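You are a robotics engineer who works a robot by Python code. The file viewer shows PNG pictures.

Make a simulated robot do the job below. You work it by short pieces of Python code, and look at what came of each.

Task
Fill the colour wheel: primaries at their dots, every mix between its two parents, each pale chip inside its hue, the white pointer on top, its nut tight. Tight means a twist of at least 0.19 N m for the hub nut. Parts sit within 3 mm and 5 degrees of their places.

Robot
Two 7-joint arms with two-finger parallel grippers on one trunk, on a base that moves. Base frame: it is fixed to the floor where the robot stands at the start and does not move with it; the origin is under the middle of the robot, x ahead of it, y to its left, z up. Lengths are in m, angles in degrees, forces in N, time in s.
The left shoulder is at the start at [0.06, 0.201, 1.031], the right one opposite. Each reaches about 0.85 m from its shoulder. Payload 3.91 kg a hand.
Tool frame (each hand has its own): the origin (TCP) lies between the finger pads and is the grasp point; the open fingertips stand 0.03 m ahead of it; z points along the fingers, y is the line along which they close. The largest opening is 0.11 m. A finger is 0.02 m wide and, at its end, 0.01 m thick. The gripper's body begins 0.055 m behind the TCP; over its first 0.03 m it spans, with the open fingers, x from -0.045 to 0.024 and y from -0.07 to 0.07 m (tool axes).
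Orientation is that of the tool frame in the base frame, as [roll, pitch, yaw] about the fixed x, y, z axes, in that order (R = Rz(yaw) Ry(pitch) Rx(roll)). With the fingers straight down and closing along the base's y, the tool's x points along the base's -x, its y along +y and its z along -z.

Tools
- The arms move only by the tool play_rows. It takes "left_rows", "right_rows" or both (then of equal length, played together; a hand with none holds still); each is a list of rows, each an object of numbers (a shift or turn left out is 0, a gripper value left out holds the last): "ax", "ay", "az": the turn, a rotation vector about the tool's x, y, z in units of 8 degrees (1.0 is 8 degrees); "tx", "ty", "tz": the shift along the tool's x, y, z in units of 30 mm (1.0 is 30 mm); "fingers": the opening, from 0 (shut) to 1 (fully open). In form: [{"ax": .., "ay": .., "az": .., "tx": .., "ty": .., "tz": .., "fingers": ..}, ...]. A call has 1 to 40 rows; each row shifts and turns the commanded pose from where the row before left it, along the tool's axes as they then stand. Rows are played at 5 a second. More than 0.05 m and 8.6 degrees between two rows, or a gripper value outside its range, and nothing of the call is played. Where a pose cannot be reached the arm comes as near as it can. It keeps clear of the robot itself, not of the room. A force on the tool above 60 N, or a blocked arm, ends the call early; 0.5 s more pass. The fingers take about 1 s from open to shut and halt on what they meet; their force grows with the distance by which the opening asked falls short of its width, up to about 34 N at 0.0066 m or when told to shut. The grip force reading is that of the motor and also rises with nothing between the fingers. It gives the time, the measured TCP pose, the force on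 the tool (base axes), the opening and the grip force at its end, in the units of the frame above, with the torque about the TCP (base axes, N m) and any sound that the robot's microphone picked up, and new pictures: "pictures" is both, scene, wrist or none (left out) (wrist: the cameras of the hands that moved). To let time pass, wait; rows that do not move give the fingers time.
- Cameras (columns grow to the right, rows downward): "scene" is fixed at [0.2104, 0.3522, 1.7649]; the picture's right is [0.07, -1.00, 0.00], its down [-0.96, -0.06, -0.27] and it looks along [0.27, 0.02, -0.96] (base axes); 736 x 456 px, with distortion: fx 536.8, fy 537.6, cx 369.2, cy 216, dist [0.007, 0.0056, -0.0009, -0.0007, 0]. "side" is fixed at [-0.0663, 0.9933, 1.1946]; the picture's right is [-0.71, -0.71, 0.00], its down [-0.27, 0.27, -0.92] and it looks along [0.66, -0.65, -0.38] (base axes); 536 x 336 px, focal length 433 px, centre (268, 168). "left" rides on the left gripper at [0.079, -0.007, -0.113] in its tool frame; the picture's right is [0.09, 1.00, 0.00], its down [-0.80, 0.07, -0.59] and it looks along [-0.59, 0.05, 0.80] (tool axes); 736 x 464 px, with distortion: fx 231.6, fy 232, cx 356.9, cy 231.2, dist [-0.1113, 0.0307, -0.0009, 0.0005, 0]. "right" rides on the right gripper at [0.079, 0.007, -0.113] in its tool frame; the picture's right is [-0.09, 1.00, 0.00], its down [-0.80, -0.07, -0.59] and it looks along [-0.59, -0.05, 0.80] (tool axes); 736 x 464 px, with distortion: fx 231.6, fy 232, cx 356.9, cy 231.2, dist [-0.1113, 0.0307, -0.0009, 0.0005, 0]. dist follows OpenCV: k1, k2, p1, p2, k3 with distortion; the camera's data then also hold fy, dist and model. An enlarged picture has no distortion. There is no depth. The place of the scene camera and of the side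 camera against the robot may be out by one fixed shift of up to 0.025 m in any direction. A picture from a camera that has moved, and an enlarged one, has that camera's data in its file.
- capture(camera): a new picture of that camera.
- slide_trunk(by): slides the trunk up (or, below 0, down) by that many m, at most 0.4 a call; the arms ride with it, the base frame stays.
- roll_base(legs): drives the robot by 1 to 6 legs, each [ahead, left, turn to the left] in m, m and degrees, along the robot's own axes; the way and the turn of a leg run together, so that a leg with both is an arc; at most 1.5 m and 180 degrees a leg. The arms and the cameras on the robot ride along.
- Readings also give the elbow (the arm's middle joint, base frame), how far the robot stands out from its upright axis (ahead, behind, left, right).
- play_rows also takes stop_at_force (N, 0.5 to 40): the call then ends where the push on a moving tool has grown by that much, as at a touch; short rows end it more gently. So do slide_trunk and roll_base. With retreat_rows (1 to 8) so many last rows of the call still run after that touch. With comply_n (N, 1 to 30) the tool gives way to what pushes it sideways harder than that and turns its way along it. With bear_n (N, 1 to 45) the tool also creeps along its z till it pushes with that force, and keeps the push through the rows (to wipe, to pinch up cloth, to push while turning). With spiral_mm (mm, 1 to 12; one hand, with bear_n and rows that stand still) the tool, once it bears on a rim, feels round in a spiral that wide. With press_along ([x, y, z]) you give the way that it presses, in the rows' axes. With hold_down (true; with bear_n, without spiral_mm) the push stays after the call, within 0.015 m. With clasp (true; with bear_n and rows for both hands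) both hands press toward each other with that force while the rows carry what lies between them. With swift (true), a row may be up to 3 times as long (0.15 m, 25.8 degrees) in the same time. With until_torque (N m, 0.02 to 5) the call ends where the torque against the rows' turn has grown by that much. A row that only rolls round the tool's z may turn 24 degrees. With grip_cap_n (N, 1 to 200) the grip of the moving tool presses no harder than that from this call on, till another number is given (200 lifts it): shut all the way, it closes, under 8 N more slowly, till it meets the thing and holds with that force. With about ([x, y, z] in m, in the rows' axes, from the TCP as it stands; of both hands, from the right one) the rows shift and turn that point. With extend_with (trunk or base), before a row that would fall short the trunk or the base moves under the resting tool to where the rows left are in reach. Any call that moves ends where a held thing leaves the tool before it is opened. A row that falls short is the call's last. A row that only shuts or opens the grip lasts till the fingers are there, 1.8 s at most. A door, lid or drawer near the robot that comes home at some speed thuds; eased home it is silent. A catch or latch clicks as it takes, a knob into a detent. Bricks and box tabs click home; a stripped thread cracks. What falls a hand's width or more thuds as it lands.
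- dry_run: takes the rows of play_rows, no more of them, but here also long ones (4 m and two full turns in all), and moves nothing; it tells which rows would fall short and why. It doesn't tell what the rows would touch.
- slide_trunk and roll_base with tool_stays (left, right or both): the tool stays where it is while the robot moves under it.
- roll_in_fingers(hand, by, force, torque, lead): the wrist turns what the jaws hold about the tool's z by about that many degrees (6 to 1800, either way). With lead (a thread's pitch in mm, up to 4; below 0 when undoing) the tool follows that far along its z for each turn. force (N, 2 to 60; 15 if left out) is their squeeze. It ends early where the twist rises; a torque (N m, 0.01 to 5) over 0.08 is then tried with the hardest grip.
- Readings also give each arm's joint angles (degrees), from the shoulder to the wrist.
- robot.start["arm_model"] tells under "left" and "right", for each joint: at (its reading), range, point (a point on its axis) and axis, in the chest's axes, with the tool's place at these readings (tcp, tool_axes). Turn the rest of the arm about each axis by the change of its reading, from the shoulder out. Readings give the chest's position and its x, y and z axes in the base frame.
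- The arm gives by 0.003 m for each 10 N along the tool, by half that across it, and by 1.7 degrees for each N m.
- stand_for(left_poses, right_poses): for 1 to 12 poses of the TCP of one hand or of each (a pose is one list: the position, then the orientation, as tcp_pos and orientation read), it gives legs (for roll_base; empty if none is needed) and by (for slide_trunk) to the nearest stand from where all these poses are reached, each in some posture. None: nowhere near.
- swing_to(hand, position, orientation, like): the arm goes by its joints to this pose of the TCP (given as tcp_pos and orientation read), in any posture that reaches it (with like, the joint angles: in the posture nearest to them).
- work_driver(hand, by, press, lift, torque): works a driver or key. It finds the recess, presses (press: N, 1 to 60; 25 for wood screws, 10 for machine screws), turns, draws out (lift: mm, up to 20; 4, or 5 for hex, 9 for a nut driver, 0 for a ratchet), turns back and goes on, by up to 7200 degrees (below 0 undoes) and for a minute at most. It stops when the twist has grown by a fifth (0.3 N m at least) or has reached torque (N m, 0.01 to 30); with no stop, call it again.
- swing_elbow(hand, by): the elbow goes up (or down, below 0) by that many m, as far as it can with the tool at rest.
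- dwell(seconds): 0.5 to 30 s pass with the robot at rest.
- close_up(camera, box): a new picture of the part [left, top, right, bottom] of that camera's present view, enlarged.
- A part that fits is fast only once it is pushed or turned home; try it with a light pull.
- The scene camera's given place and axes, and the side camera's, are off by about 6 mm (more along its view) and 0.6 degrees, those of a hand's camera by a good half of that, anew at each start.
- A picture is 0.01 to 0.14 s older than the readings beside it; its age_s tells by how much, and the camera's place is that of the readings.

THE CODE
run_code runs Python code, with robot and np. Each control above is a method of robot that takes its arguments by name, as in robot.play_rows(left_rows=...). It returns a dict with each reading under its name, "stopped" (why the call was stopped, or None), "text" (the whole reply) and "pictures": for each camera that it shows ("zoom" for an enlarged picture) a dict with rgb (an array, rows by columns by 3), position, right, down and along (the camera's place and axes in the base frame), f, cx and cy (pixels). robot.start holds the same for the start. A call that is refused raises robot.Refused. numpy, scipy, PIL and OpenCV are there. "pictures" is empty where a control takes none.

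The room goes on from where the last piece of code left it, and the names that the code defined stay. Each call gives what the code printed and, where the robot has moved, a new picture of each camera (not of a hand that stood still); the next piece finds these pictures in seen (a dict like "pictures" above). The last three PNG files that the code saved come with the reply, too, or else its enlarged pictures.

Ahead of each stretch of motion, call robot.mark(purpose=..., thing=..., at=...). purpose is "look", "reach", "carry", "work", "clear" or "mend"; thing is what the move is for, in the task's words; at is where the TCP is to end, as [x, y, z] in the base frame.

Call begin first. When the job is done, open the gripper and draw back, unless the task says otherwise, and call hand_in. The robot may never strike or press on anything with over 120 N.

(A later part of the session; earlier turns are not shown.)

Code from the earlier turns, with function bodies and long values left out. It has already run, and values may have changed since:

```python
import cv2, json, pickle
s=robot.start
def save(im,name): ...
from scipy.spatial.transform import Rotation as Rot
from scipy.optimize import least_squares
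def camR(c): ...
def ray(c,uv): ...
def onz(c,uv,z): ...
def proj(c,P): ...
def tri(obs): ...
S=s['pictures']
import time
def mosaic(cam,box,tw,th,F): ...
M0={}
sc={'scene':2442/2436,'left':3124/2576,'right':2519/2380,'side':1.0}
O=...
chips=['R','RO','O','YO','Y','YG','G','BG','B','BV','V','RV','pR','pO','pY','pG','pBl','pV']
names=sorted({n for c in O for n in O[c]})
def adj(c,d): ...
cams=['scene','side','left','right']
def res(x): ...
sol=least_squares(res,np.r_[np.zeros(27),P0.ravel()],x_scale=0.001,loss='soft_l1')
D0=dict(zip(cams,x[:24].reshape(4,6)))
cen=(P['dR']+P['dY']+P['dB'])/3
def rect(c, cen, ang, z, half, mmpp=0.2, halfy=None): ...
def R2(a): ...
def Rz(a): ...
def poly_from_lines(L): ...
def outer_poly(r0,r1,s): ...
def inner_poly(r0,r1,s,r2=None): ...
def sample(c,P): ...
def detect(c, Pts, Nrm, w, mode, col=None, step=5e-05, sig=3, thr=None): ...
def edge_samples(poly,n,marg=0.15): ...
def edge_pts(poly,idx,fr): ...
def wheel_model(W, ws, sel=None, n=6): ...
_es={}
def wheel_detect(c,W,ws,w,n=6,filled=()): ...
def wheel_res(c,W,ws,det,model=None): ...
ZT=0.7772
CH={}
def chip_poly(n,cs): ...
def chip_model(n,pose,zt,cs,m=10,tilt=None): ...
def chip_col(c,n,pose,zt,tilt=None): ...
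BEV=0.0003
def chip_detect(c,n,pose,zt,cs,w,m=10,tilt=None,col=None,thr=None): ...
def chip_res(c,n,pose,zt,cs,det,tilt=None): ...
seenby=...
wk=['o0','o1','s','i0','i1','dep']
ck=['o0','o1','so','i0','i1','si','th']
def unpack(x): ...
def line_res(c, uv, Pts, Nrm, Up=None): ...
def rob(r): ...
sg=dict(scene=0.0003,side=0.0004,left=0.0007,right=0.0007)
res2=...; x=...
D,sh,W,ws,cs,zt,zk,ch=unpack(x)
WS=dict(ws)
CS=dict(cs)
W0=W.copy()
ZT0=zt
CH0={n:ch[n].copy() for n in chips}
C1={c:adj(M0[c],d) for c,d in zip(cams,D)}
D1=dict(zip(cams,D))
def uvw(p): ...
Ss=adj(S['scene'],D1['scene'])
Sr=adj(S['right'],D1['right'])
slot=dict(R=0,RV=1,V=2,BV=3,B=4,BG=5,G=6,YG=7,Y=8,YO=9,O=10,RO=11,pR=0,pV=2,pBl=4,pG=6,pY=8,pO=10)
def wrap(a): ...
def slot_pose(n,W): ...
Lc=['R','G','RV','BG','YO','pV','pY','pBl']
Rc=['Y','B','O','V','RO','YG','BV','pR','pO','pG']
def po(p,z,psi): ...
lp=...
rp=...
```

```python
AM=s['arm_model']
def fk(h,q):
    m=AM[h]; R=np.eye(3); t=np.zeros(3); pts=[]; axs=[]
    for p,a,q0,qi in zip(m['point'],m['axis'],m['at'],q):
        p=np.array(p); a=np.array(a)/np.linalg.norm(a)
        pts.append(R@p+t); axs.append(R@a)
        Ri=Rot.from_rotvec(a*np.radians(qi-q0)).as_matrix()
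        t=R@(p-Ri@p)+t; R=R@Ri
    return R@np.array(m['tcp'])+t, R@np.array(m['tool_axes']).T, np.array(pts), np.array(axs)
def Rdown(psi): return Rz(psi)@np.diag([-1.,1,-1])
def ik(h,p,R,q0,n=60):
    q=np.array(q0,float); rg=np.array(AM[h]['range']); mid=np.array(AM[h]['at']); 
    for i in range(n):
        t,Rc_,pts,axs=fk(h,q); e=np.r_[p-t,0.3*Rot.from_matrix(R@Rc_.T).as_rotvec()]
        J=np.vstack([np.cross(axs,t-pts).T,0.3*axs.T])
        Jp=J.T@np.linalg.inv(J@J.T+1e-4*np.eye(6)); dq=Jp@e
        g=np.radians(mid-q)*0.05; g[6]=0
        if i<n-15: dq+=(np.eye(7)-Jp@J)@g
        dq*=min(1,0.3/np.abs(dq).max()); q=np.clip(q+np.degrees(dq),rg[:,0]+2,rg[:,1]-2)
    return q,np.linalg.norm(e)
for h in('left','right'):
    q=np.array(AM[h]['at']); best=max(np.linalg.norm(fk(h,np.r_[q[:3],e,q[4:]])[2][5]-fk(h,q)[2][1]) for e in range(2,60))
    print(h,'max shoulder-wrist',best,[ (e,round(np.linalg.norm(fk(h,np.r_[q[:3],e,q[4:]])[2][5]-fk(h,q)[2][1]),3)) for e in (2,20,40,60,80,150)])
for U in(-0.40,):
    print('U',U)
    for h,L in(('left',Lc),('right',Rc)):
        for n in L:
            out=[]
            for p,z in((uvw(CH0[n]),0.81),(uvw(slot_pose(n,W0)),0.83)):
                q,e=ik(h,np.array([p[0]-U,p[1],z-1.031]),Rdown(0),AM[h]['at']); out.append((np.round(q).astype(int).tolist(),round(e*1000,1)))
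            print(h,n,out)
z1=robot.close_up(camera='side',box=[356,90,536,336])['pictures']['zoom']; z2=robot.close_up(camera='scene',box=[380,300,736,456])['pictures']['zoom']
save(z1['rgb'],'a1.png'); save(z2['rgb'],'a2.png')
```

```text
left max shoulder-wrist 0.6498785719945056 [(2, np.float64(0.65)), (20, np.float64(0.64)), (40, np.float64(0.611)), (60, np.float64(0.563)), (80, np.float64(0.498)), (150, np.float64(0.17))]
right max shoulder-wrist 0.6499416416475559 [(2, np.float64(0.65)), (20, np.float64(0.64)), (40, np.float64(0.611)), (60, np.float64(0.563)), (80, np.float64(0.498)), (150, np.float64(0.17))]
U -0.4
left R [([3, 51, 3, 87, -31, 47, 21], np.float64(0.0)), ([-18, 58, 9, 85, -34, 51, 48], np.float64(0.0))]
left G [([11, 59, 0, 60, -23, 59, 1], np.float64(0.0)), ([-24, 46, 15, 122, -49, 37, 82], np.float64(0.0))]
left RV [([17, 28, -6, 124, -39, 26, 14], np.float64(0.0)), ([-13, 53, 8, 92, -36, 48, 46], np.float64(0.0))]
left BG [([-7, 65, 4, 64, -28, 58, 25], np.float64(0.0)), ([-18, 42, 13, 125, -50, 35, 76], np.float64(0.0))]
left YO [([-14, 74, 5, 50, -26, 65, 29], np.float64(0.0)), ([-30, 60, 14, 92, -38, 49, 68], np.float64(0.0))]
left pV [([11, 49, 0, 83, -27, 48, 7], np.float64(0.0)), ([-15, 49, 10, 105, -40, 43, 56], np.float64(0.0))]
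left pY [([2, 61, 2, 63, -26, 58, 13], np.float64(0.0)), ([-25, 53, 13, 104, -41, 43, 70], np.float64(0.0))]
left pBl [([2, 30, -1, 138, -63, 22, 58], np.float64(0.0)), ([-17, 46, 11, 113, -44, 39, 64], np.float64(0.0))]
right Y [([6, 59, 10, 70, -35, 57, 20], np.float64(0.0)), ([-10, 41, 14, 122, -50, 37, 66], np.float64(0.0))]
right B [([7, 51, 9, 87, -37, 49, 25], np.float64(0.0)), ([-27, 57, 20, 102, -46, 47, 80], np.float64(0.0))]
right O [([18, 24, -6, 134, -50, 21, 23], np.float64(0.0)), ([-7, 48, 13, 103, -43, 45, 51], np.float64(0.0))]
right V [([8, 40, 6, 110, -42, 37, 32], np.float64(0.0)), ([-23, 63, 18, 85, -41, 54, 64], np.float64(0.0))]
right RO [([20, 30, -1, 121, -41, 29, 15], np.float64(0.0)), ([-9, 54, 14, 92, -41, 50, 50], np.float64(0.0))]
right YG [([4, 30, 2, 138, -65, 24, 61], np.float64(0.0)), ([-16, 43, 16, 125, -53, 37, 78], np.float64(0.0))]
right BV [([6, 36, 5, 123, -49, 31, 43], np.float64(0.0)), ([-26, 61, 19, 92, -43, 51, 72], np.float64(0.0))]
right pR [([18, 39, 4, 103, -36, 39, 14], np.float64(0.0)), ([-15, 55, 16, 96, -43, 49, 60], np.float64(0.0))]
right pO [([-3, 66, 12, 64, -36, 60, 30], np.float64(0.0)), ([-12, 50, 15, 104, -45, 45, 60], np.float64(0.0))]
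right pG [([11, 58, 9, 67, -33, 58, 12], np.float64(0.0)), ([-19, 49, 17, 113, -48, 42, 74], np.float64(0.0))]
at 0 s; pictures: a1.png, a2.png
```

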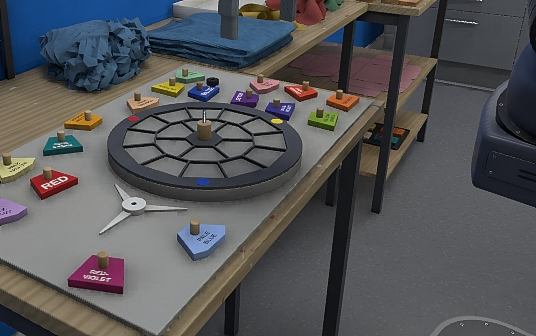

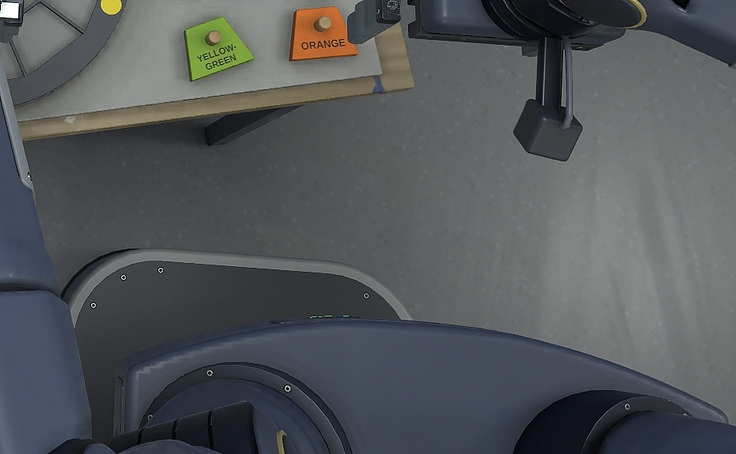

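```python
th=np.radians(W0[3]); tgt=W0[:2]-0.42*np.array([np.cos(th),np.sin(th)])
A=np.array([[np.sin(th),-(1-np.cos(th))],[1-np.cos(th),np.sin(th)]])/th
leg=np.linalg.solve(A,tgt-np.array([-0.0011,0.0005])); print(tgt,leg)
at=np.r_[tgt+R2(W0[3])@np.array(s['right_tcp_pos'][:2]),s['right_tcp_pos'][2]]
robot.mark(purpose='reach',thing='yellow chip',at=[float(v) for v in at])
r=robot.roll_base(legs=[[float(leg[0]),float(leg[1]),float(W0[3])]])
print(r['text']); last=r
```

```text
[0.0679 0.2921] [0.0984 0.2836]
clock: 2.4
left_tcp_pos: [0.3359, 0.7705, 1.0239]
left_orientation: [-179.8, -0.2, -167.8]
left_contact_force: [0.2, -0.5, -0.4]
left_moment: [0.0, -0.02, -0.01]
left_gripper_width: 0.11
left_grip_force: 0.0
left_joint angles: [20.1, 4.1, -2.4, 100.9, -19.7, 68.4, -16.2]
left_elbow: [0.0791, 0.6303, 1.3436]
right_tcp_pos: [0.4251, 0.4147, 1.0428]
right_orientation: [-179.9, -0.2, -167.9]
right_contact_force: [-0.6, -0.9, -0.6]
right_moment: [-0.01, -0.01, -0.01]
right_gripper_width: 0.1104
right_grip_force: 0.1
right_joint angles: [-24.4, 33.3, 27.6, 92.0, -28.3, 76.3, 61.4]
right_elbow: [0.3378, 0.1212, 1.3244]
trunk travel left (down, up): [-0.475, 0.115]
robot x, y, heading: [0.0643, 0.2961, 12.1]
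stands out: [0.426, 0.287, 0.477, 0.293]
chest position: [0.068, 0.2971, 1.031]
chest axes: [[0.9775, 0.211, -0.0015], [-0.211, 0.9775, -0.0011], [0.0013, 0.0014, 1.0]]
at 2 s; pictures: scene, right, left, side
```

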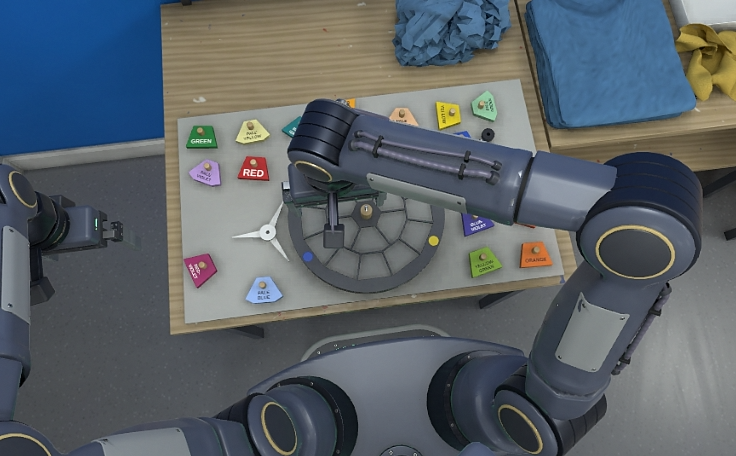

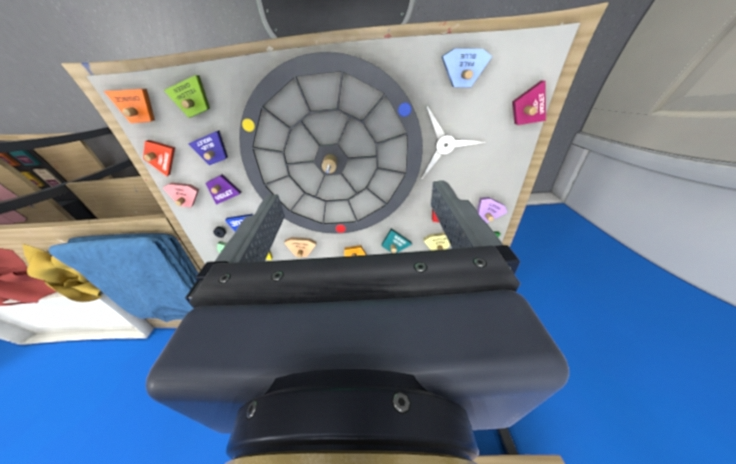

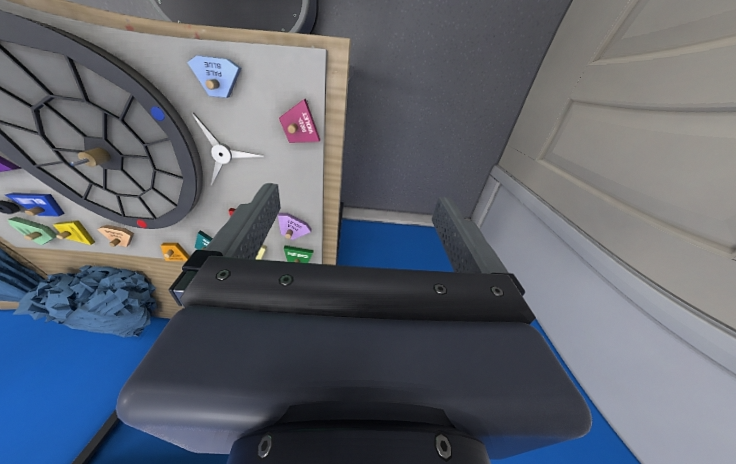

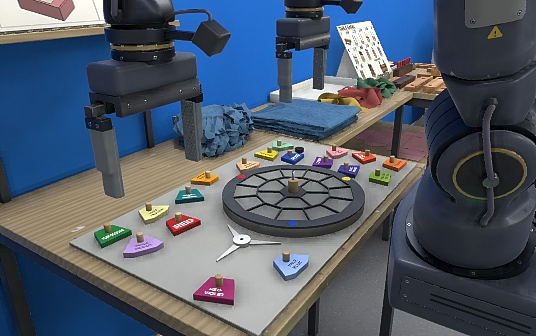

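```python
M1={'right':mosaic('right',[100,40,560,275],184,116,950.),'left':mosaic('left',[0,20,490,275],184,116,950.)}
def finger_crop(c,h,tcp,ori,op):
    R=Rot.from_euler('xyz',ori,degrees=True).as_matrix(); ims=[];org=[]
    for sgn in(-1,1):
        uv=proj(c,np.array(tcp)+R@[0,sgn*op/2,0.025])[0]; x0,y0=(uv-[110,100]).astype(int)
        im=cv2.resize(c['rgb'][y0:y0+200,x0:x0+220],None,fx=3,fy=3,interpolation=cv2.INTER_CUBIC)
        for px in(-0.01,0.01):
            q=(proj(c,np.array(tcp)+R@[px,sgn*op/2,0.03])[0]-[x0,y0]+0.5)*3-0.5; cv2.circle(im,tuple(np.round(q).astype(int)),3,(255,0,0),-1)
        ims.append(im); org.append((x0,y0))
    return np.hstack(ims),org
a,oR=finger_crop(M1['right'],'right',last['right_tcp_pos'],last['right_orientation'],0.1104)
b,oL=finger_crop(M1['left'],'left',last['left_tcp_pos'],last['left_orientation'],0.11)
save(np.clip(np.vstack([a,b])*1.3,0,255),'f.png'); print(oR,oL)
```

```text
[(np.int64(741), np.int64(678)), (np.int64(1405), np.int64(628))] [(np.int64(1154), np.int64(726)), (np.int64(1813), np.int64(775))]
at 2 s; pictures: f.png
```

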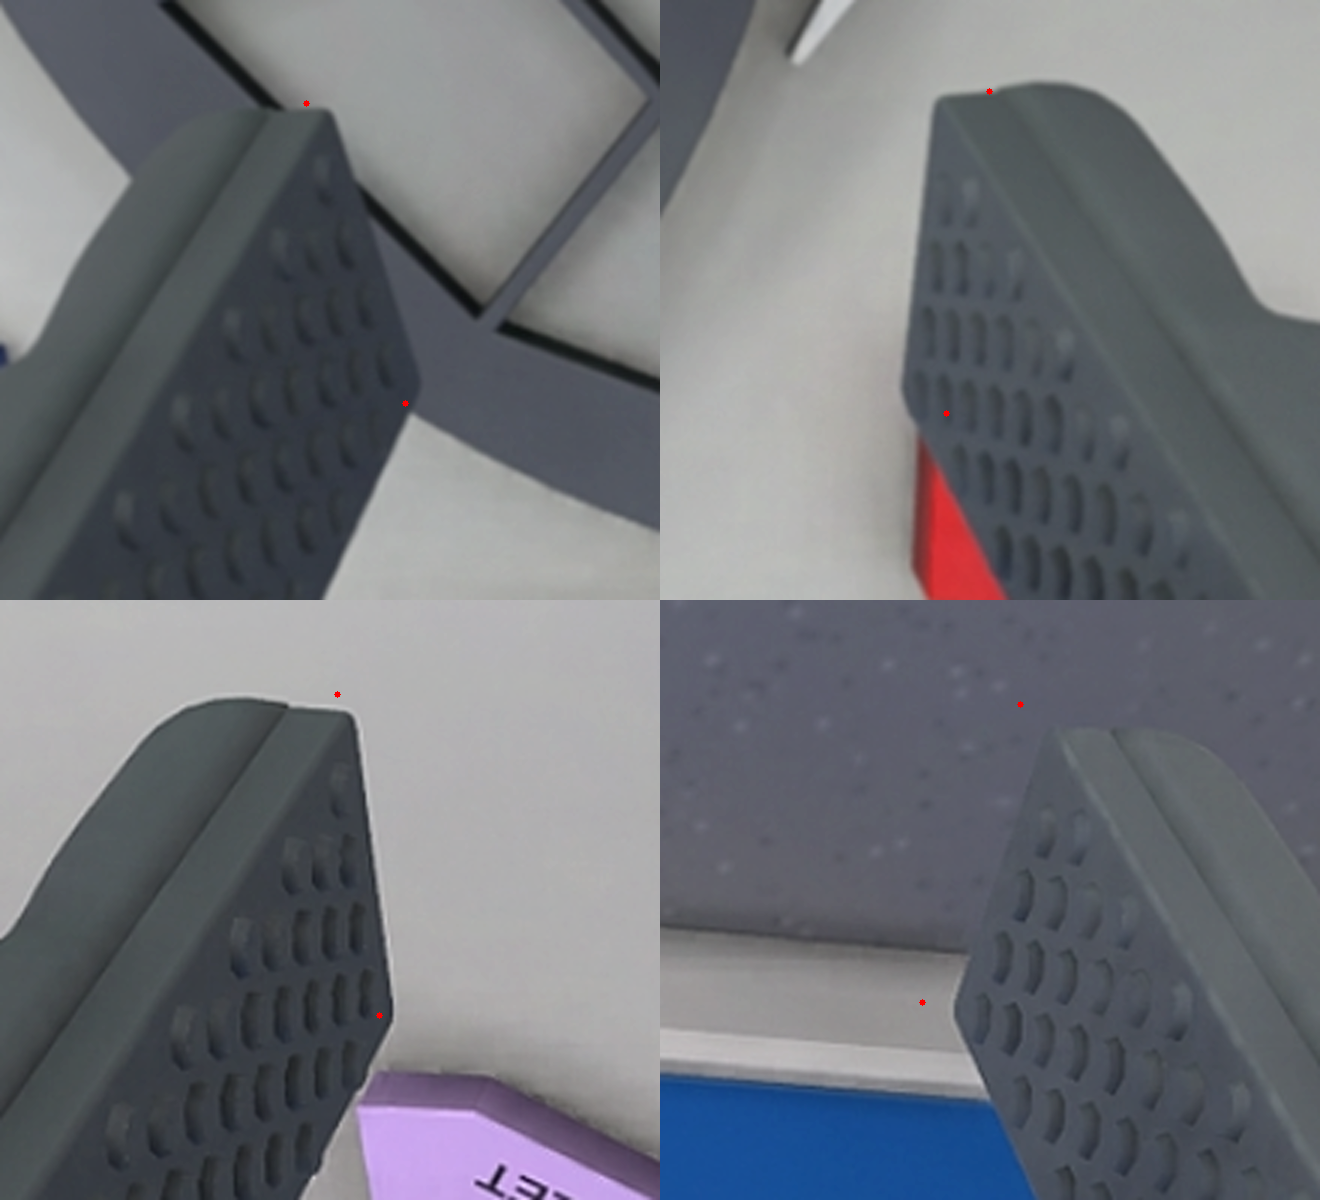

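```python
PLACED={}   # name -> pose in model frame
def filled_ids(): return [slot[n] if n[0]!='p' else 12+slot[n]//2 for n in PLACED]
def pnp(c,names=(),widths=(0.004,0.002,0.001),sig=0.0008,wheel=True,prior=(0.004,0.5),verbose=False,nw=10):
    d=np.zeros(6)
    for w in widths:
        k=adj(c,d)
        wdet=wheel_detect(k,W0,WS,min(w,0.003),n=nw,filled=filled_ids()) if wheel else None
        mod=wheel_model(W0,WS,n=nw)
        cds={n:chip_detect(k,n,CH0[n],ZT0,CS,w) for n in names}
        def f(d):
            k=adj(c,d); r=[]
            if wdet is not None and len(wdet['sel']): r.append(wheel_res(k,W0,WS,wdet,mod))
            for n in names:
                if cds[n] is not None: r.append(chip_res(k,n,CH0[n],ZT0,CS,cds[n]))
            return np.concatenate(r)
        s_=sig*max(1,w/0.001)
        so=least_squares(lambda d:np.r_[0.5*rob(f(d)/s_),d[:3]/prior[0],d[3:]/np.radians(prior[1])],d,x_scale=0.001,max_nfev=30); d=so.x
    r=f(d); cov=np.linalg.inv(so.jac.T@so.jac)
    if verbose: print('pnp n',len(r),'med mrad',round(np.median(np.abs(r))*1000,2),'inl',round(np.mean(np.abs(r)<0.002),2),'d',d[:3]*1000,np.degrees(d[3:]),'sd',np.sqrt(np.diag(cov))[:3]*1000)
    return adj(c,d),cov
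def cam_local(c0,c1):  # mount error of c1 relative to c0, in the camera frame
    R0=camR(c0); return np.r_[R0@(np.array(c1['position'])-c0['position']),Rot.from_matrix(R0@camR(c1).T).as_rotvec()]
def with_mount(c,m):
    R0=camR(c); o=dict(c); o['position']=np.array(c['position'])+R0.T@m[:3]
    o['right'],o['down'],o['along']=Rot.from_rotvec(m[3:]).as_matrix().T@R0; return o
MT={h:cam_local(M0[h],C1[h]) for h in('left','right')}
K1={}
K1['right'],_=pnp(with_mount(M1['right'],MT['right']),['O','YG','RO','BV','V','pR','pBl','RV','BG','pO'],widths=(0.008,0.005,0.002,0.001),verbose=True,prior=(0.01,1))
K1['left'],_=pnp(with_mount(M1['left'],MT['left']),['pBl','RV','pV','YO','pO','Y','B'],widths=(0.008,0.005,0.002,0.001),verbose=True,prior=(0.01,1))
for h in('left','right'):
    for a,b in((M0[h],C1[h]),(M1[h],K1[h])):
        m=cam_local(a,b); print(h,m[:3]*1000,np.degrees(m[3:]),'world',(b['position']-np.array(a['position']))*1000)
def toolT(r,h): return np.array(r[h+'_tcp_pos']),Rot.from_euler('xyz',r[h+'_orientation'],degrees=True).as_matrix()
for h in('left','right'):
    for c,r_ in((M0[h],s),(M1[h],last)):
        p,R=toolT(r_,h); print(h,R.T@(c['position']-p),(camR(c)@R).ravel())
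```

```text
pnp n 1029 med mrad 0.18 inl 1.0 d [-0.6153 -3.2996  0.7687] [-0.0615  0.1332 -0.0408] sd [0.3077 0.2084 0.146 ]
pnp n 999 med mrad 0.08 inl 1.0 d [-1.0626 -3.6571 -0.685 ] [-0.1055 -0.1275  0.1551] sd [0.2499 0.245  0.3031]
left [-2.6423 -1.8025  2.3394] [-0.1716 -0.2909 -0.0741] world [ 0.1765 -2.6396 -2.9503]
left [-5.8224 -3.896   1.6492] [-0.2627 -0.3104 -0.2808] world [-0.3468 -6.1999 -3.6387]
right [ 2.6538  1.568  -2.5461] [-0.1274 -0.041   0.0039] world [-0.0096  2.6667  2.9787]
right [-0.5452  1.2012 -3.7661] [ 0.0125 -0.101   0.0101] world [-1.1917 -0.693   3.7448]
left [ 0.0794 -0.0071 -0.1119] [ 0.0881  0.9961  0.0012 -0.7994  0.0714 -0.5965 -0.5943  0.0516  0.8026]
left [ 0.0793 -0.0073 -0.1127] [ 0.0869  0.9962 -0.0037 -0.8008  0.0677 -0.5951 -0.5926  0.0547  0.8036]
right [ 0.0787  0.0076 -0.1127] [-0.0875  0.9962  0.0005 -0.8021 -0.0702 -0.5931 -0.5908 -0.0523  0.8051]
right [ 0.0785  0.007  -0.1126] [-0.0869  0.9962 -0.0006 -0.7998 -0.0701 -0.5962 -0.5939 -0.0513  0.8029]
at 2 s; pictures: none, as the robot has not moved
```

```python
def T4(p,R):
    T=np.eye(4); T[:3,:3]=R; T[:3,3]=p; return T
def camT(c): return T4(c['position'],camR(c).T)
def setT(c,T):
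    o=dict(c); o['position']=T[:3,3].copy(); o['right'],o['down'],o['along']=T[:3,:3].T; return o
inv=np.linalg.inv
def dT(v): return T4(v[:3],Rot.from_rotvec(v[3:]).as_matrix())
def lg(T): return np.r_[T[:3,3],Rot.from_matrix(T[:3,:3]).as_rotvec()]
def meanT(Ts): return T4(np.mean([T[:3,3] for T in Ts],0),Rot.from_matrix([T[:3,:3] for T in Ts]).mean().as_matrix())
def readT(r,h): return T4(*toolT(r,h))
NOM={h:meanT([inv(readT(s,h))@camT(M0[h]),inv(readT(last,h))@camT(M1[h])]) for h in('left','right')}
# left and right mounts are mirror images: average them
Mi=np.diag([1,-1,1,1.]); Mc=np.diag([-1,1,1,1.])
NOM['right']=meanT([NOM['right'],Mi@NOM['left']@Mc]); NOM['left']=Mi@NOM['right']@Mc; print(NOM['right'])
fc={'right':[(oR[0],(331,109)),(oR[0],(421,385)),(oR[1],(276,97)),(oR[1],(242,393))],'left':[(oL[0],(354,114)),(oL[0],(393,418)),(oL[1],(396,129)),(oL[1],(294,416))]}
fc={h:np.array([np.array(o)+(np.array(p)+0.5)/3-0.5 for o,p in v]) for h,v in fc.items()}
def f(x):
    r=[]; wx,oy,tz=x[12:15]; sc_=x[15]; dz=x[16]
    for i,h in enumerate(('left','right')):
        E_=NOM[h]@dT(x[6*i:6*i+6]); op=0.055+oy
        pts=[[wx,-op,tz],[-wx,-op,tz],[wx,op,tz],[-wx,op,tz]]
        r+=list((proj(setT(M1[h],E_),pts)-fc[h]).ravel()/1.0)+list(x[6*i:6*i+3]/0.002)+list(x[6*i+3:6*i+6]/np.radians(0.22))
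        for j,(a,b) in enumerate(((M0[h],C1[h]),(M1[h],K1[h]))):
            Tb=camT(a)@dT(x[6*i:6*i+6]); Tm=camT(b); g=x[17+3*j:20+3*j]; c0=np.r_[W0[:3]]
            Tm=T4((1+sc_)*Rz(np.degrees(g[2]))@(Tm[:3,3]-c0)+c0+[g[0],g[1],dz],Rz(np.degrees(g[2]))@Tm[:3,:3])
            e=lg(inv(Tb)@Tm); r+=list(e[:3]/0.0008)+list(e[3:]/np.radians(0.12))
    r+=[(wx-0.01)/0.001,oy/0.0004,(tz-0.03)/0.0005,sc_/0.01]
    return np.array(r)
so=least_squares(f,np.r_[np.zeros(12),0.01,0,0.03,np.zeros(8)],x_scale=0.001); x_=so.x
print(so.fun.round(1)); print('L',x_[:3]*1000,np.degrees(x_[3:6]),'R',x_[6:9]*1000,np.degrees(x_[9:12])); print('finger',x_[12:15]*1000,'scale',x_[15],'dz',x_[16]*1000,x_[17:]*1000)
E={h:NOM[h]@dT(x_[6*i:6*i+6]) for i,h in enumerate(('left','right'))}
def show(T):
    R=T[:3,:3]; psi=np.degrees(np.arctan2(-R[1,0],-R[0,0])); return f'p={T[:3,3].round(4)} psi={psi:.2f} tilt={np.degrees(R[:2,2]).round(2)}'
TM={h:camT(K1[h])@inv(E[h]) for h in E}
for h in E: print(h,show(TM[h]),'| read',show(readT(last,h)),'| cam',show(camT(M1[h])@inv(NOM[h])))
```

```text
[[-0.0874 -0.8005 -0.5929  0.079 ]
 [ 0.9962 -0.0699 -0.0525  0.0072]
 [ 0.0006 -0.5952  0.8036 -0.1125]
 [ 0.      0.      0.      1.    ]]
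[-0.1 -0.   0.2  0.4 -0.9  0.2  0.9 -0.6 -0.  -1.   1.  -0.9 -1.3 -0.6 -0.1  0.1 -0.4  0.2 -0.3  0.8 -0.2 -0.5  0.2 -0.6 -0.7 -0.5 -0.4 -0.5  0.1 -0.2  0.2
  0.1  0.   0.6  0.6  0.8 -2.1 -0.2 -0.5  0.5  0.1 -0.1  0.5 -0.7  0.3 -0.5  0.2  0.5 -0.3  0.5 -0.5 -0.1 -0.5 -0.6  0.2  1.1]
L [-0.0068 -1.9019  1.9253] [-0.1918 -0.2969 -0.1236] R [ 1.1767  1.5093 -4.1117] [-0.0436 -0.1192  0.1189]
finger [ 9.4635 -0.2416 30.0953] scale 0.011136941588173941 dz -3.219198176934826 [ 1.436   2.1127 -1.0793  1.4346  1.33   -2.17  ]
left p=[0.3356 0.7646 1.0232] psi=12.29 tilt=[-0.11 -0.15] | read p=[0.3359 0.7705 1.0239] psi=12.20 tilt=[-0.15 -0.24] | cam p=[0.3355 0.7707 1.0241] psi=12.17 tilt=[-0.21 -0.07]
right p=[0.4258 0.4131 1.0425] psi=12.23 tilt=[-0.17 -0.12] | read p=[0.4251 0.4147 1.0428] psi=12.10 tilt=[-0.17 -0.14] | cam p=[0.4257 0.4148 1.043 ] psi=12.13 tilt=[-0.12 -0.06]
at 2 s; pictures: none, as the robot has not moved
```

```python
ks=1+x_[15]; g=x_[20:23]; c0=W0[:3].copy(); Rg=Rz(np.degrees(g[2])); sh_=np.array([g[0],g[1],x_[16]])
def sim(p): return ks*Rg@(np.array(p)-c0)+c0+sh_
def simcam(c):
    T=camT(c); return setT(c,T4(sim(T[:3,3]),Rg@T[:3,:3]))
WS={k:v*ks for k,v in WS.items()}; CS={k:v*ks for k,v in CS.items()}
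for n in chips: CH0[n]=np.r_[sim([*CH0[n][:2],ZT0])[:2],CH0[n][2]+np.degrees(g[2])]
ZK0=sim([0,0,zk])[2]; ZT0=sim([0,0,ZT0])[2]; W0=np.r_[sim(W0[:3]),W0[3]+np.degrees(g[2])]
C1={c:simcam(C1[c]) for c in C1}; K1={c:simcam(K1[c]) for c in K1}
print(W0,ZT0,ZK0,{k:round(float(v)*1000,2) for k,v in WS.items()},{k:round(float(v)*1000,2) for k,v in CS.items()})
P1={n:tri([(C1[c],np.array(O[c][n])*sc[c]) for c in O if n in O[c]])[0] for n in names if n not in chips}
for n in P1: print(n,P1[n])
TM={h:camT(K1[h])@inv(E[h]) for h in E}
for h in E: print(h,show(TM[h]))
OP={'left':1.0,'right':1.0}
def pose(p,psi): return T4(np.array(p,float),Rdown(psi))
def psi_of(T): return np.degrees(np.arctan2(-T[1,0],-T[0,0]))
def rows_between(Ts,fs=None):
    rows=[]
    for i in range(1,len(Ts)):
        v=lg(inv(Ts[i-1])@Ts[i]); a=np.degrees(v[3:])/8; t=v[:3]/0.03
        row=dict(tx=float(t[0]),ty=float(t[1]),tz=float(t[2]),ax=float(a[0]),ay=float(a[1]),az=float(a[2]))
        if fs is not None: row['fingers']=float(np.clip(fs[i-1],0,1))
        rows.append(row)
    return rows
def path(T0,p1,psi1,via=(),dpsi=None,vmax=0.040,wmax=8.2,turn=(0.0,1.0),nmin=2,rad=0.03,amax=0.016):
    # flowing path: polyline with rounded corners, eased at both ends, yaw turned on the way, tilt levelled
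    pts=[T0[:3,3]]+[np.array(v,float) for v in via]+[np.array(p1,float)]
    dense=[pts[0]]
    for i in range(1,len(pts)-1):
        a,b,c=pts[i-1],pts[i],pts[i+1]
        la=np.linalg.norm(b-a); lc=np.linalg.norm(c-b)
        ra=min(rad,la*(0.5 if i>1 else 0.75)); rc=min(rad*1.5,lc*(0.5 if i<len(pts)-2 else 0.75))
        A=b+(a-b)/max(la,1e-9)*ra; C=b+(c-b)/max(lc,1e-9)*rc
        for t in np.linspace(0,1,12): dense.append((1-t)**2*A+2*t*(1-t)*b+t*t*C)
    dense.append(pts[-1]); dense=np.array(dense)
    sd=np.r_[0,np.cumsum(np.linalg.norm(np.diff(dense,axis=0),axis=1)+1e-12)]; L=sd[-1]
    psi0=psi_of(T0); dpsi=wrap(psi1-psi0) if dpsi is None else dpsi
    tilt=Rot.from_matrix(T0[:3,:3]@Rdown(psi0).T).as_rotvec()
    def prof(n,e):
        w=np.minimum(np.minimum(np.arange(1,n+1),np.arange(n,0,-1))/e,1.0); return np.r_[0,np.cumsum(w)]/w.sum()
    for n in range(nmin,41):
        u=prof(n,2.5)
        i0=int(np.floor(turn[0]*n)); i1=max(i0+1,int(np.ceil(turn[1]*n)))
        ut=np.r_[np.zeros(i0),prof(i1-i0,1.5),np.ones(n-i1)]
        if np.diff(u).max()*L<=vmax and np.diff(ut).max()*abs(dpsi)<=wmax: break
    else: raise ValueError('path too long')
    Ts=[]
    for a,b in zip(u,ut):
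        p=np.array([np.interp(a*L,sd,dense[:,k]) for k in range(3)])
        Ts.append(T4(p,Rot.from_rotvec(tilt*(1-b)).as_matrix()@Rdown(psi0+dpsi*b)))
    return Ts
ZG=ZT0+0.0025+0.03   # TCP height for gripping a knob
print('ZG',ZG)
# grasp yaw: split the turn evenly about the neutral yaw
NEU=W0[3]
for n in chips:
    d=wrap(slot_pose(n,W0)[2]-CH0[n][2]); print(n,round(d,1),end='; ')
Ts=path(TM['right'],[*CH0['Y'][:2],ZG+0.04],NEU-76,via=[[*CH0['Y'][:2],ZG+0.09]])
print(len(Ts)); print(robot.dry_run(right_rows=rows_between(Ts))['text'])
for psi in(-76,-40,76,112):
  for p,z in((uvw(CH0['Y']),0.81),(uvw(slot_pose('Y',W0)),0.83)):
    q,e=ik('right',np.array([p[0]+0.42,p[1],z-1.031]),Rdown(psi),AM['right']['at']); print(psi,q.round(),e)
```

```text
[ 0.4807  0.3784  0.7886 11.539 ] 0.7748402833618687 0.7893659312626033 {'o0': 77.69, 'o1': 124.87, 's': 1.46, 'i0': 25.78, 'i1': 74.75, 'dep': 4.37} {'o0': 78.44, 'o1': 124.12, 'so': 2.24, 'ko': 95.2, 'i0': 26.51, 'i1': 74.02, 'si': 2.23, 'ki': 43.28, 'th': 10.62}
dB [0.389  0.4816 0.7892]
dR [0.6156 0.406  0.7892]
dY [0.4368 0.2476 0.7893]
mFL [0.6623 0.7827 0.7638]
mFR [0.8074 0.0765 0.7622]
mNL [0.2519 0.6987 0.763 ]
mNR [ 0.3958 -0.0061  0.7636]
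nut [0.6686 0.1447 0.7779]
pA [0.5003 0.5439 0.7674]
pB [0.4201 0.6344 0.7673]
pC [0.3819 0.5197 0.7677]
ph [0.4344 0.5659 0.7727]
post [0.4804 0.3783 0.8148]
stud [0.4802 0.3784 0.8355]
left p=[0.3355 0.7703 1.0238] psi=12.17 tilt=[-0.11 -0.15]
right p=[0.4258 0.4149 1.0434] psi=12.10 tilt=[-0.17 -0.12]
ZG 0.8073402833618687
R -169.1; RO -81.2; O 122.3; YO -96.3; Y 152.6; YG 17.9; G 6.7; BG 12.2; B -64.7; BV -102.6; V 43.2; RV -81.3; pR -167.8; pO 128.8; pY 55.8; pG -91.3; pBl -57.3; pV -92.3; 14
every row is in reach
-76 [  5.  62.   9.  63. -33.  60.  93.] 1.930329918420115e-16
-76 [-12.  42.  10. 118. -46.  37. 136.] 1.0955652230926839e-16
-40 [  5.  62.  10.  63. -34.  60.  58.] 4.3525914804972837e-16
-40 [-10.  42.  12. 118. -47.  38. 102.] 1.128186867619006e-16
76 [  7.  62.  13.  63. -36.  61. -57.] 1.9245360451634666e-16
76 [ -6.  43.  17. 118. -51.  40. -11.] 1.8863857215220141e-16
112 [  7.  62.  14.  63. -37.  61. -93.] 2.740927062740037e-16
112 [ -5.  43.  18. 118. -52.  41. -46.] 2.250506137291315e-16
at 2 s; pictures: scene, side
```

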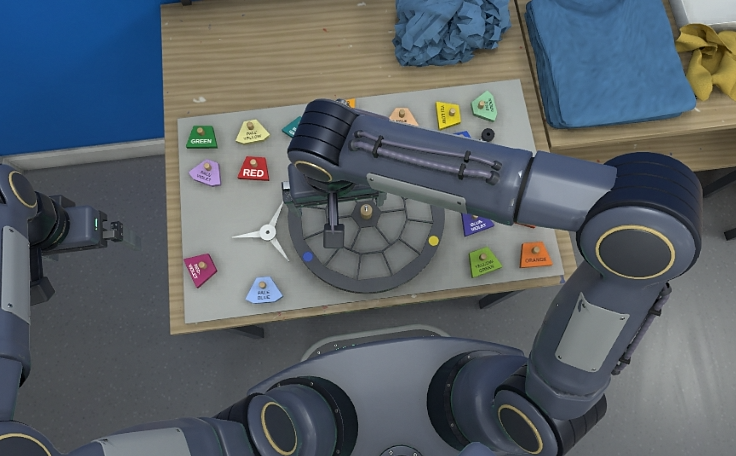

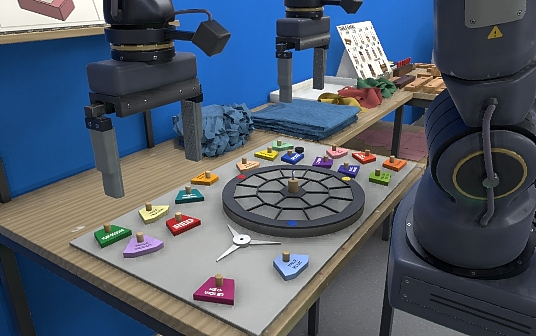

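```python
FO=0.026/0.11
CMD={h:TM[h].copy() for h in TM}     # best estimate of where each tool is (model frame)
LOG=[]
def brief(r,h):
    print(f"t={r['clock']} stop={r['stopped']} F={r[h+'_contact_force']} M={r[h+'_moment']} w={r[h+'_gripper_width']} g={r[h+'_grip_force']} q={r[h+'_joint angles']}")
    extra=[l for l in r['text'].split('\n') if not any(l.startswith(k) for k in('clock','left_','right_','trunk','robot x','stands','chest','at '))]
    if extra: print(extra)
def play(h,Ts,fs=None,**kw):
    global last
    rows=rows_between(Ts,fs)
    r=robot.play_rows(**{h+'_rows':rows},**kw); last=r; CMD[h]=Ts[-1].copy()
    if fs is not None: OP[h]=fs[-1]
    brief(r,h); return r
def mark(purpose,thing,p): robot.mark(purpose=purpose,thing=thing,at=[round(float(v),4) for v in p[:3]])
OFF={h:np.eye(4) for h in E}   # world-side correction from given camera data to model frame
def guess(c,h): return setT(c,OFF[h]@camT(c)@inv(NOM[h])@E[h])
def shot(h,pts,tw=246,th=155,F=700.,pad=15,bottom=290):
    c=robot.capture(camera=h)['pictures'][h]; k=guess(c,h)
    pts=np.array(pts); X=(pts-k['position'])@camR(k).T; pts=pts[(X[:,2]>0.02)&(np.hypot(X[:,0],X[:,1])<2.2*X[:,2])]
    uv=proj(k,pts); l,t=uv.min(0)-pad; r_,b=uv.max(0)+pad
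    l=max(l,90); r_=min(r_,630); t=max(t,0); b=min(b,bottom)
    if r_-l<tw: l=(l+r_-tw)/2; r_=l+tw
    if b-t<th: t=max(0,(t+b-th)/2); b=t+th
    return mosaic(h,[l,t,r_,b],tw,th,F)
def ring(p,z,r): return [[p[0]+r*np.cos(a),p[1]+r*np.sin(a),z] for a in np.linspace(0,6.28,24)]
def fit_chip(c,n,pose0,zt0,widths=(0.004,0.002,0.001),sig=0.001,free_tilt=True,tilt0=(0,0),zsd=0.003,tsd=1.0,col=None):
    x0=np.array([pose0[0],pose0[1],np.radians(pose0[2]),zt0,tilt0[0],tilt0[1]]); x=x0.copy()
    for w in widths:
        det=chip_detect(c,n,[x[0],x[1],np.degrees(x[2])],x[3],CS,w,m=20,tilt=x[4:6],col=col)
        if det is None: return None
        f=lambda x: chip_res(c,n,[x[0],x[1],np.degrees(x[2])],x[3],CS,det,tilt=x[4:6])
        s_=sig*max(1,w/0.001)
        so=least_squares(lambda x:np.r_[0.5*rob(f(x)/s_),(x[:2]-x0[:2])/0.005,(x[2]-x0[2])/0.2,(x[3]-zt0)/zsd,(x[4:]-x0[4:])/np.radians(tsd if free_tilt else 0.01)],x,x_scale=0.001,max_nfev=40); x=so.x
    r=f(x); sd=np.sqrt(np.diag(np.linalg.inv(so.jac.T@so.jac)))
    T=T4([x[0],x[1],x[3]],Rot.from_rotvec([x[4],x[5],0]).as_matrix()@Rz(np.degrees(x[2])))
    return dict(T=T,pose=np.array([x[0],x[1],np.degrees(x[2])]),z=x[3],tilt=x[4:6],n=len(r),inl=np.mean(np.abs(r)<0.003),med=np.median(np.abs(r)),sd=sd,det=det)
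def fs_(f): return f"pose={f['pose'].round(4)} z={f['z']:.4f} tilt={np.degrees(f['tilt']).round(2)} n={f['n']} inl={f['inl']:.2f} med={f['med']*1000:.2f} sd={(f['sd'][[0,1,3]]*1000).round(2)}"
def draw(im,c,poly,T,col):
    uv=proj(c,np.c_[poly,np.zeros(len(poly))]@T[:3,:3].T+T[:3,3]); cv2.polylines(im,[np.round(uv*16).astype(np.int32)],True,col,1,cv2.LINE_AA,4)
def ramp(a,b,n,k0=0,k1=None):
    k1=n if k1 is None else k1
    return [float(a+(b-a)*np.clip((i+1-k0)/max(1,k1-k0),0,1)) for i in range(n)]
h='right'; n='Y'
mark('reach','yellow chip',[*CH0[n][:2],ZG])
Ts=path(TM[h],[*CH0[n][:2],ZG+0.035],NEU-70,via=[[*CH0[n][:2],ZG+0.09]],rad=0.06)
r=play(h,Ts,ramp(1,FO,len(Ts)-1,1,9))
c=shot(h,ring(CH0[n],ZT0,0.12))
k,cov=pnp(guess(c,h),['Y','B','pG','pO'],wheel=False,verbose=True)
print('cmd ',show(CMD[h])); print('pnp ',show(camT(k)@inv(E[h]))); print('cam ',show(camT(c)@inv(NOM[h]))); print('read',show(readT(r,h)))
LOG.append((h,camT(c),camT(k),cov,CMD[h].copy()))
im=c['rgb'].copy()
for m in ['Y','B','pG','pO']: draw(im,k,chip_poly(m,CS),T4([*CH0[m][:2],ZT0],Rz(CH0[m][2])),(255,0,255))
save(im,'v.png')
```

```text
t=6.2 stop=None F=[0.3, 1.2, 0.4] M=[0.01, 0.02, 0.02] w=0.0258 g=0.0 q=[1.9, 57.3, 3.2, 64.4, -26.3, 60.9, 83.6]
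["right joints allow a turn about the tool's z of: [120.0, -270.0]"]
pnp n 114 med mrad 0.14 inl 0.98 d [2.599  2.2193 0.3299] [-0.1365 -0.123   0.0395] sd [0.6213 0.6977 0.304 ]
cmd  p=[0.7096 0.2198 0.8423] psi=-58.46 tilt=[0. 0.]
pnp  p=[0.7114 0.2208 0.8421] psi=-58.24 tilt=[ 0.08 -0.15]
cam  p=[0.7085 0.2189 0.8415] psi=-58.28 tilt=[-0.04 -0.02]
read p=[0.7091 0.2195 0.8413] psi=-58.20 tilt=[ 0.05 -0.08]
at 6 s; pictures: scene, right, side, v.png
```

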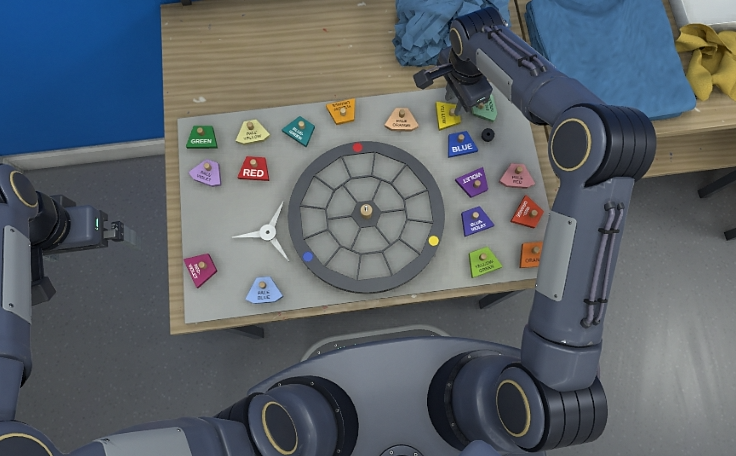

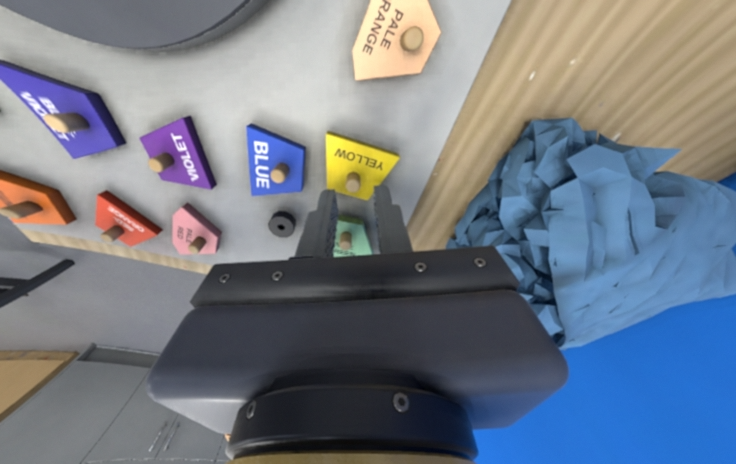

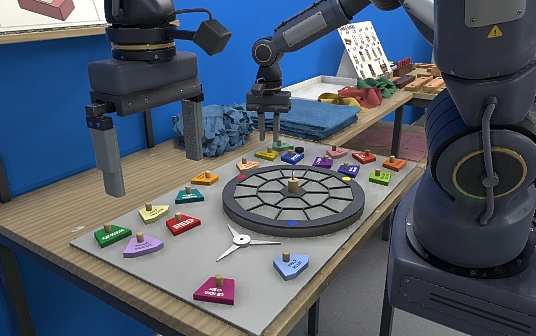

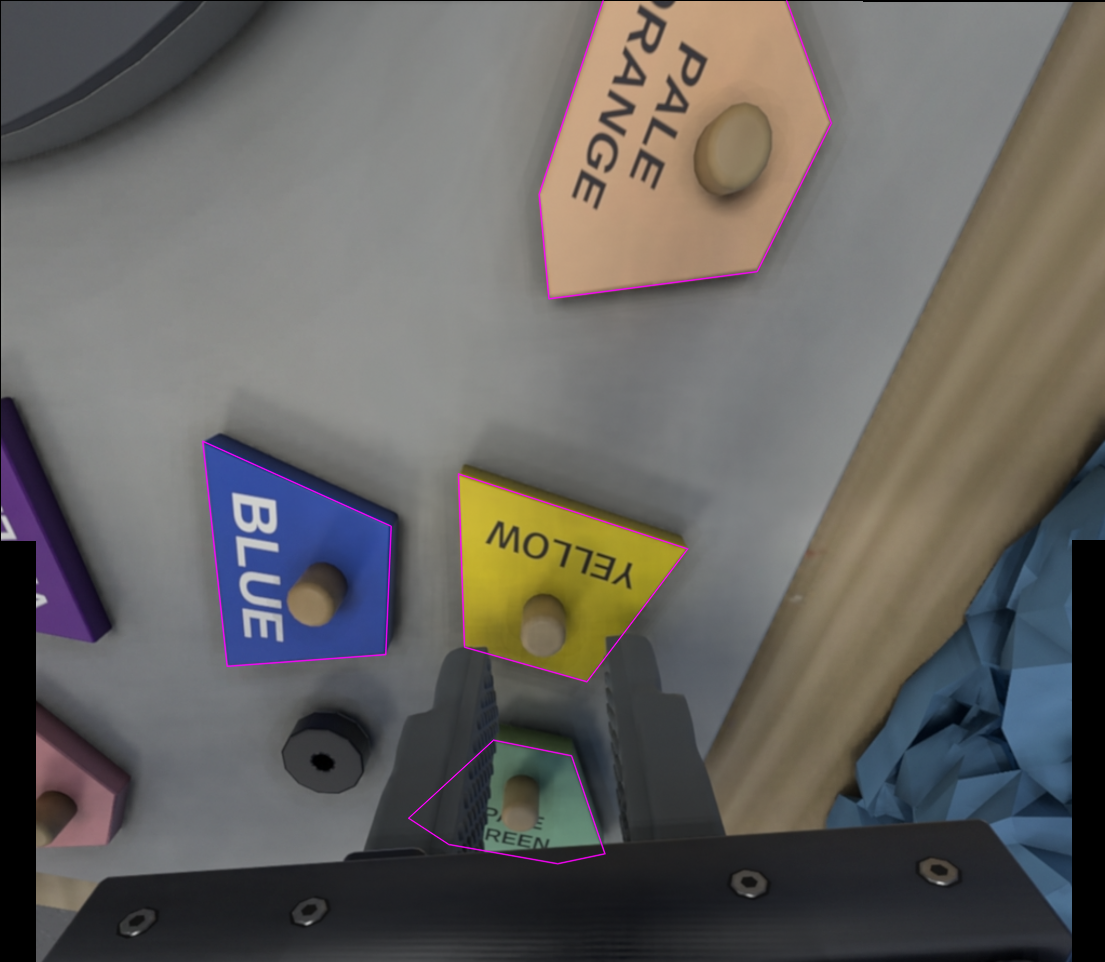

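```python
def tool_from(k,h): return camT(k)@inv(E[h])
def level_with(Tm,Tc):
    # measured position and yaw, tilt partly from the commanded pose
    return T4(Tm[:3,3],Rot.from_matrix([Tm[:3,:3],Tc[:3,:3]]).mean().as_matrix())
OFF[h]=camT(k)@inv(camT(c)@inv(NOM[h])@E[h])
T0=level_with(tool_from(k,h),CMD[h])
Ts=path(T0,[*CH0[n][:2],ZG],psi_of(T0),vmax=0.014)
r=play(h,Ts,stop_at_force=8,pictures='none')
c=shot(h,ring(CH0[n],ZT0,0.12))
k,cov=pnp(guess(c,h),['Y','B','pO','V'],wheel=False,verbose=True)
print('cmd ',show(CMD[h])); print('pnp ',show(camT(k)@inv(E[h]))); print('cam ',show(camT(c)@inv(NOM[h]))); print('read',show(readT(r,h)))
LOG.append((h,camT(c),camT(k),cov,CMD[h].copy()))
z=robot.close_up(camera=h,box=[296,160,418,237])['pictures']['zoom']
z2=robot.close_up(camera='side',box=[235,122,300,166])['pictures']['zoom']
save(z['rgb'],'v.png'); save(z2['rgb'],'v2.png')
```

```text
t=7.9 stop=None F=[0.9, -1.0, 0.6] M=[0.02, -0.01, -0.05] w=0.0259 g=0.1 q=[2.8, 60.0, 2.3, 65.3, -26.6, 56.9, 83.8]
["right joints allow a turn about the tool's z of: [130.0, -270.0]"]
pnp n 119 med mrad 0.23 inl 1.0 d [ 0.2185 -0.9537 -0.5064] [0.0292 0.0115 0.0065] sd [0.3254 0.4869 0.2692]
cmd  p=[0.7096 0.2198 0.8073] psi=-58.35 tilt=[0. 0.]
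pnp  p=[0.709  0.2186 0.8092] psi=-58.21 tilt=[ 0.11 -0.08]
cam  p=[0.7058 0.2176 0.8092] psi=-58.26 tilt=[0.   0.02]
read p=[0.7068 0.2178 0.8087] psi=-58.20 tilt=[ 0.05 -0.08]
at 8 s; pictures: scene, right, side, v.png, v2.png
```

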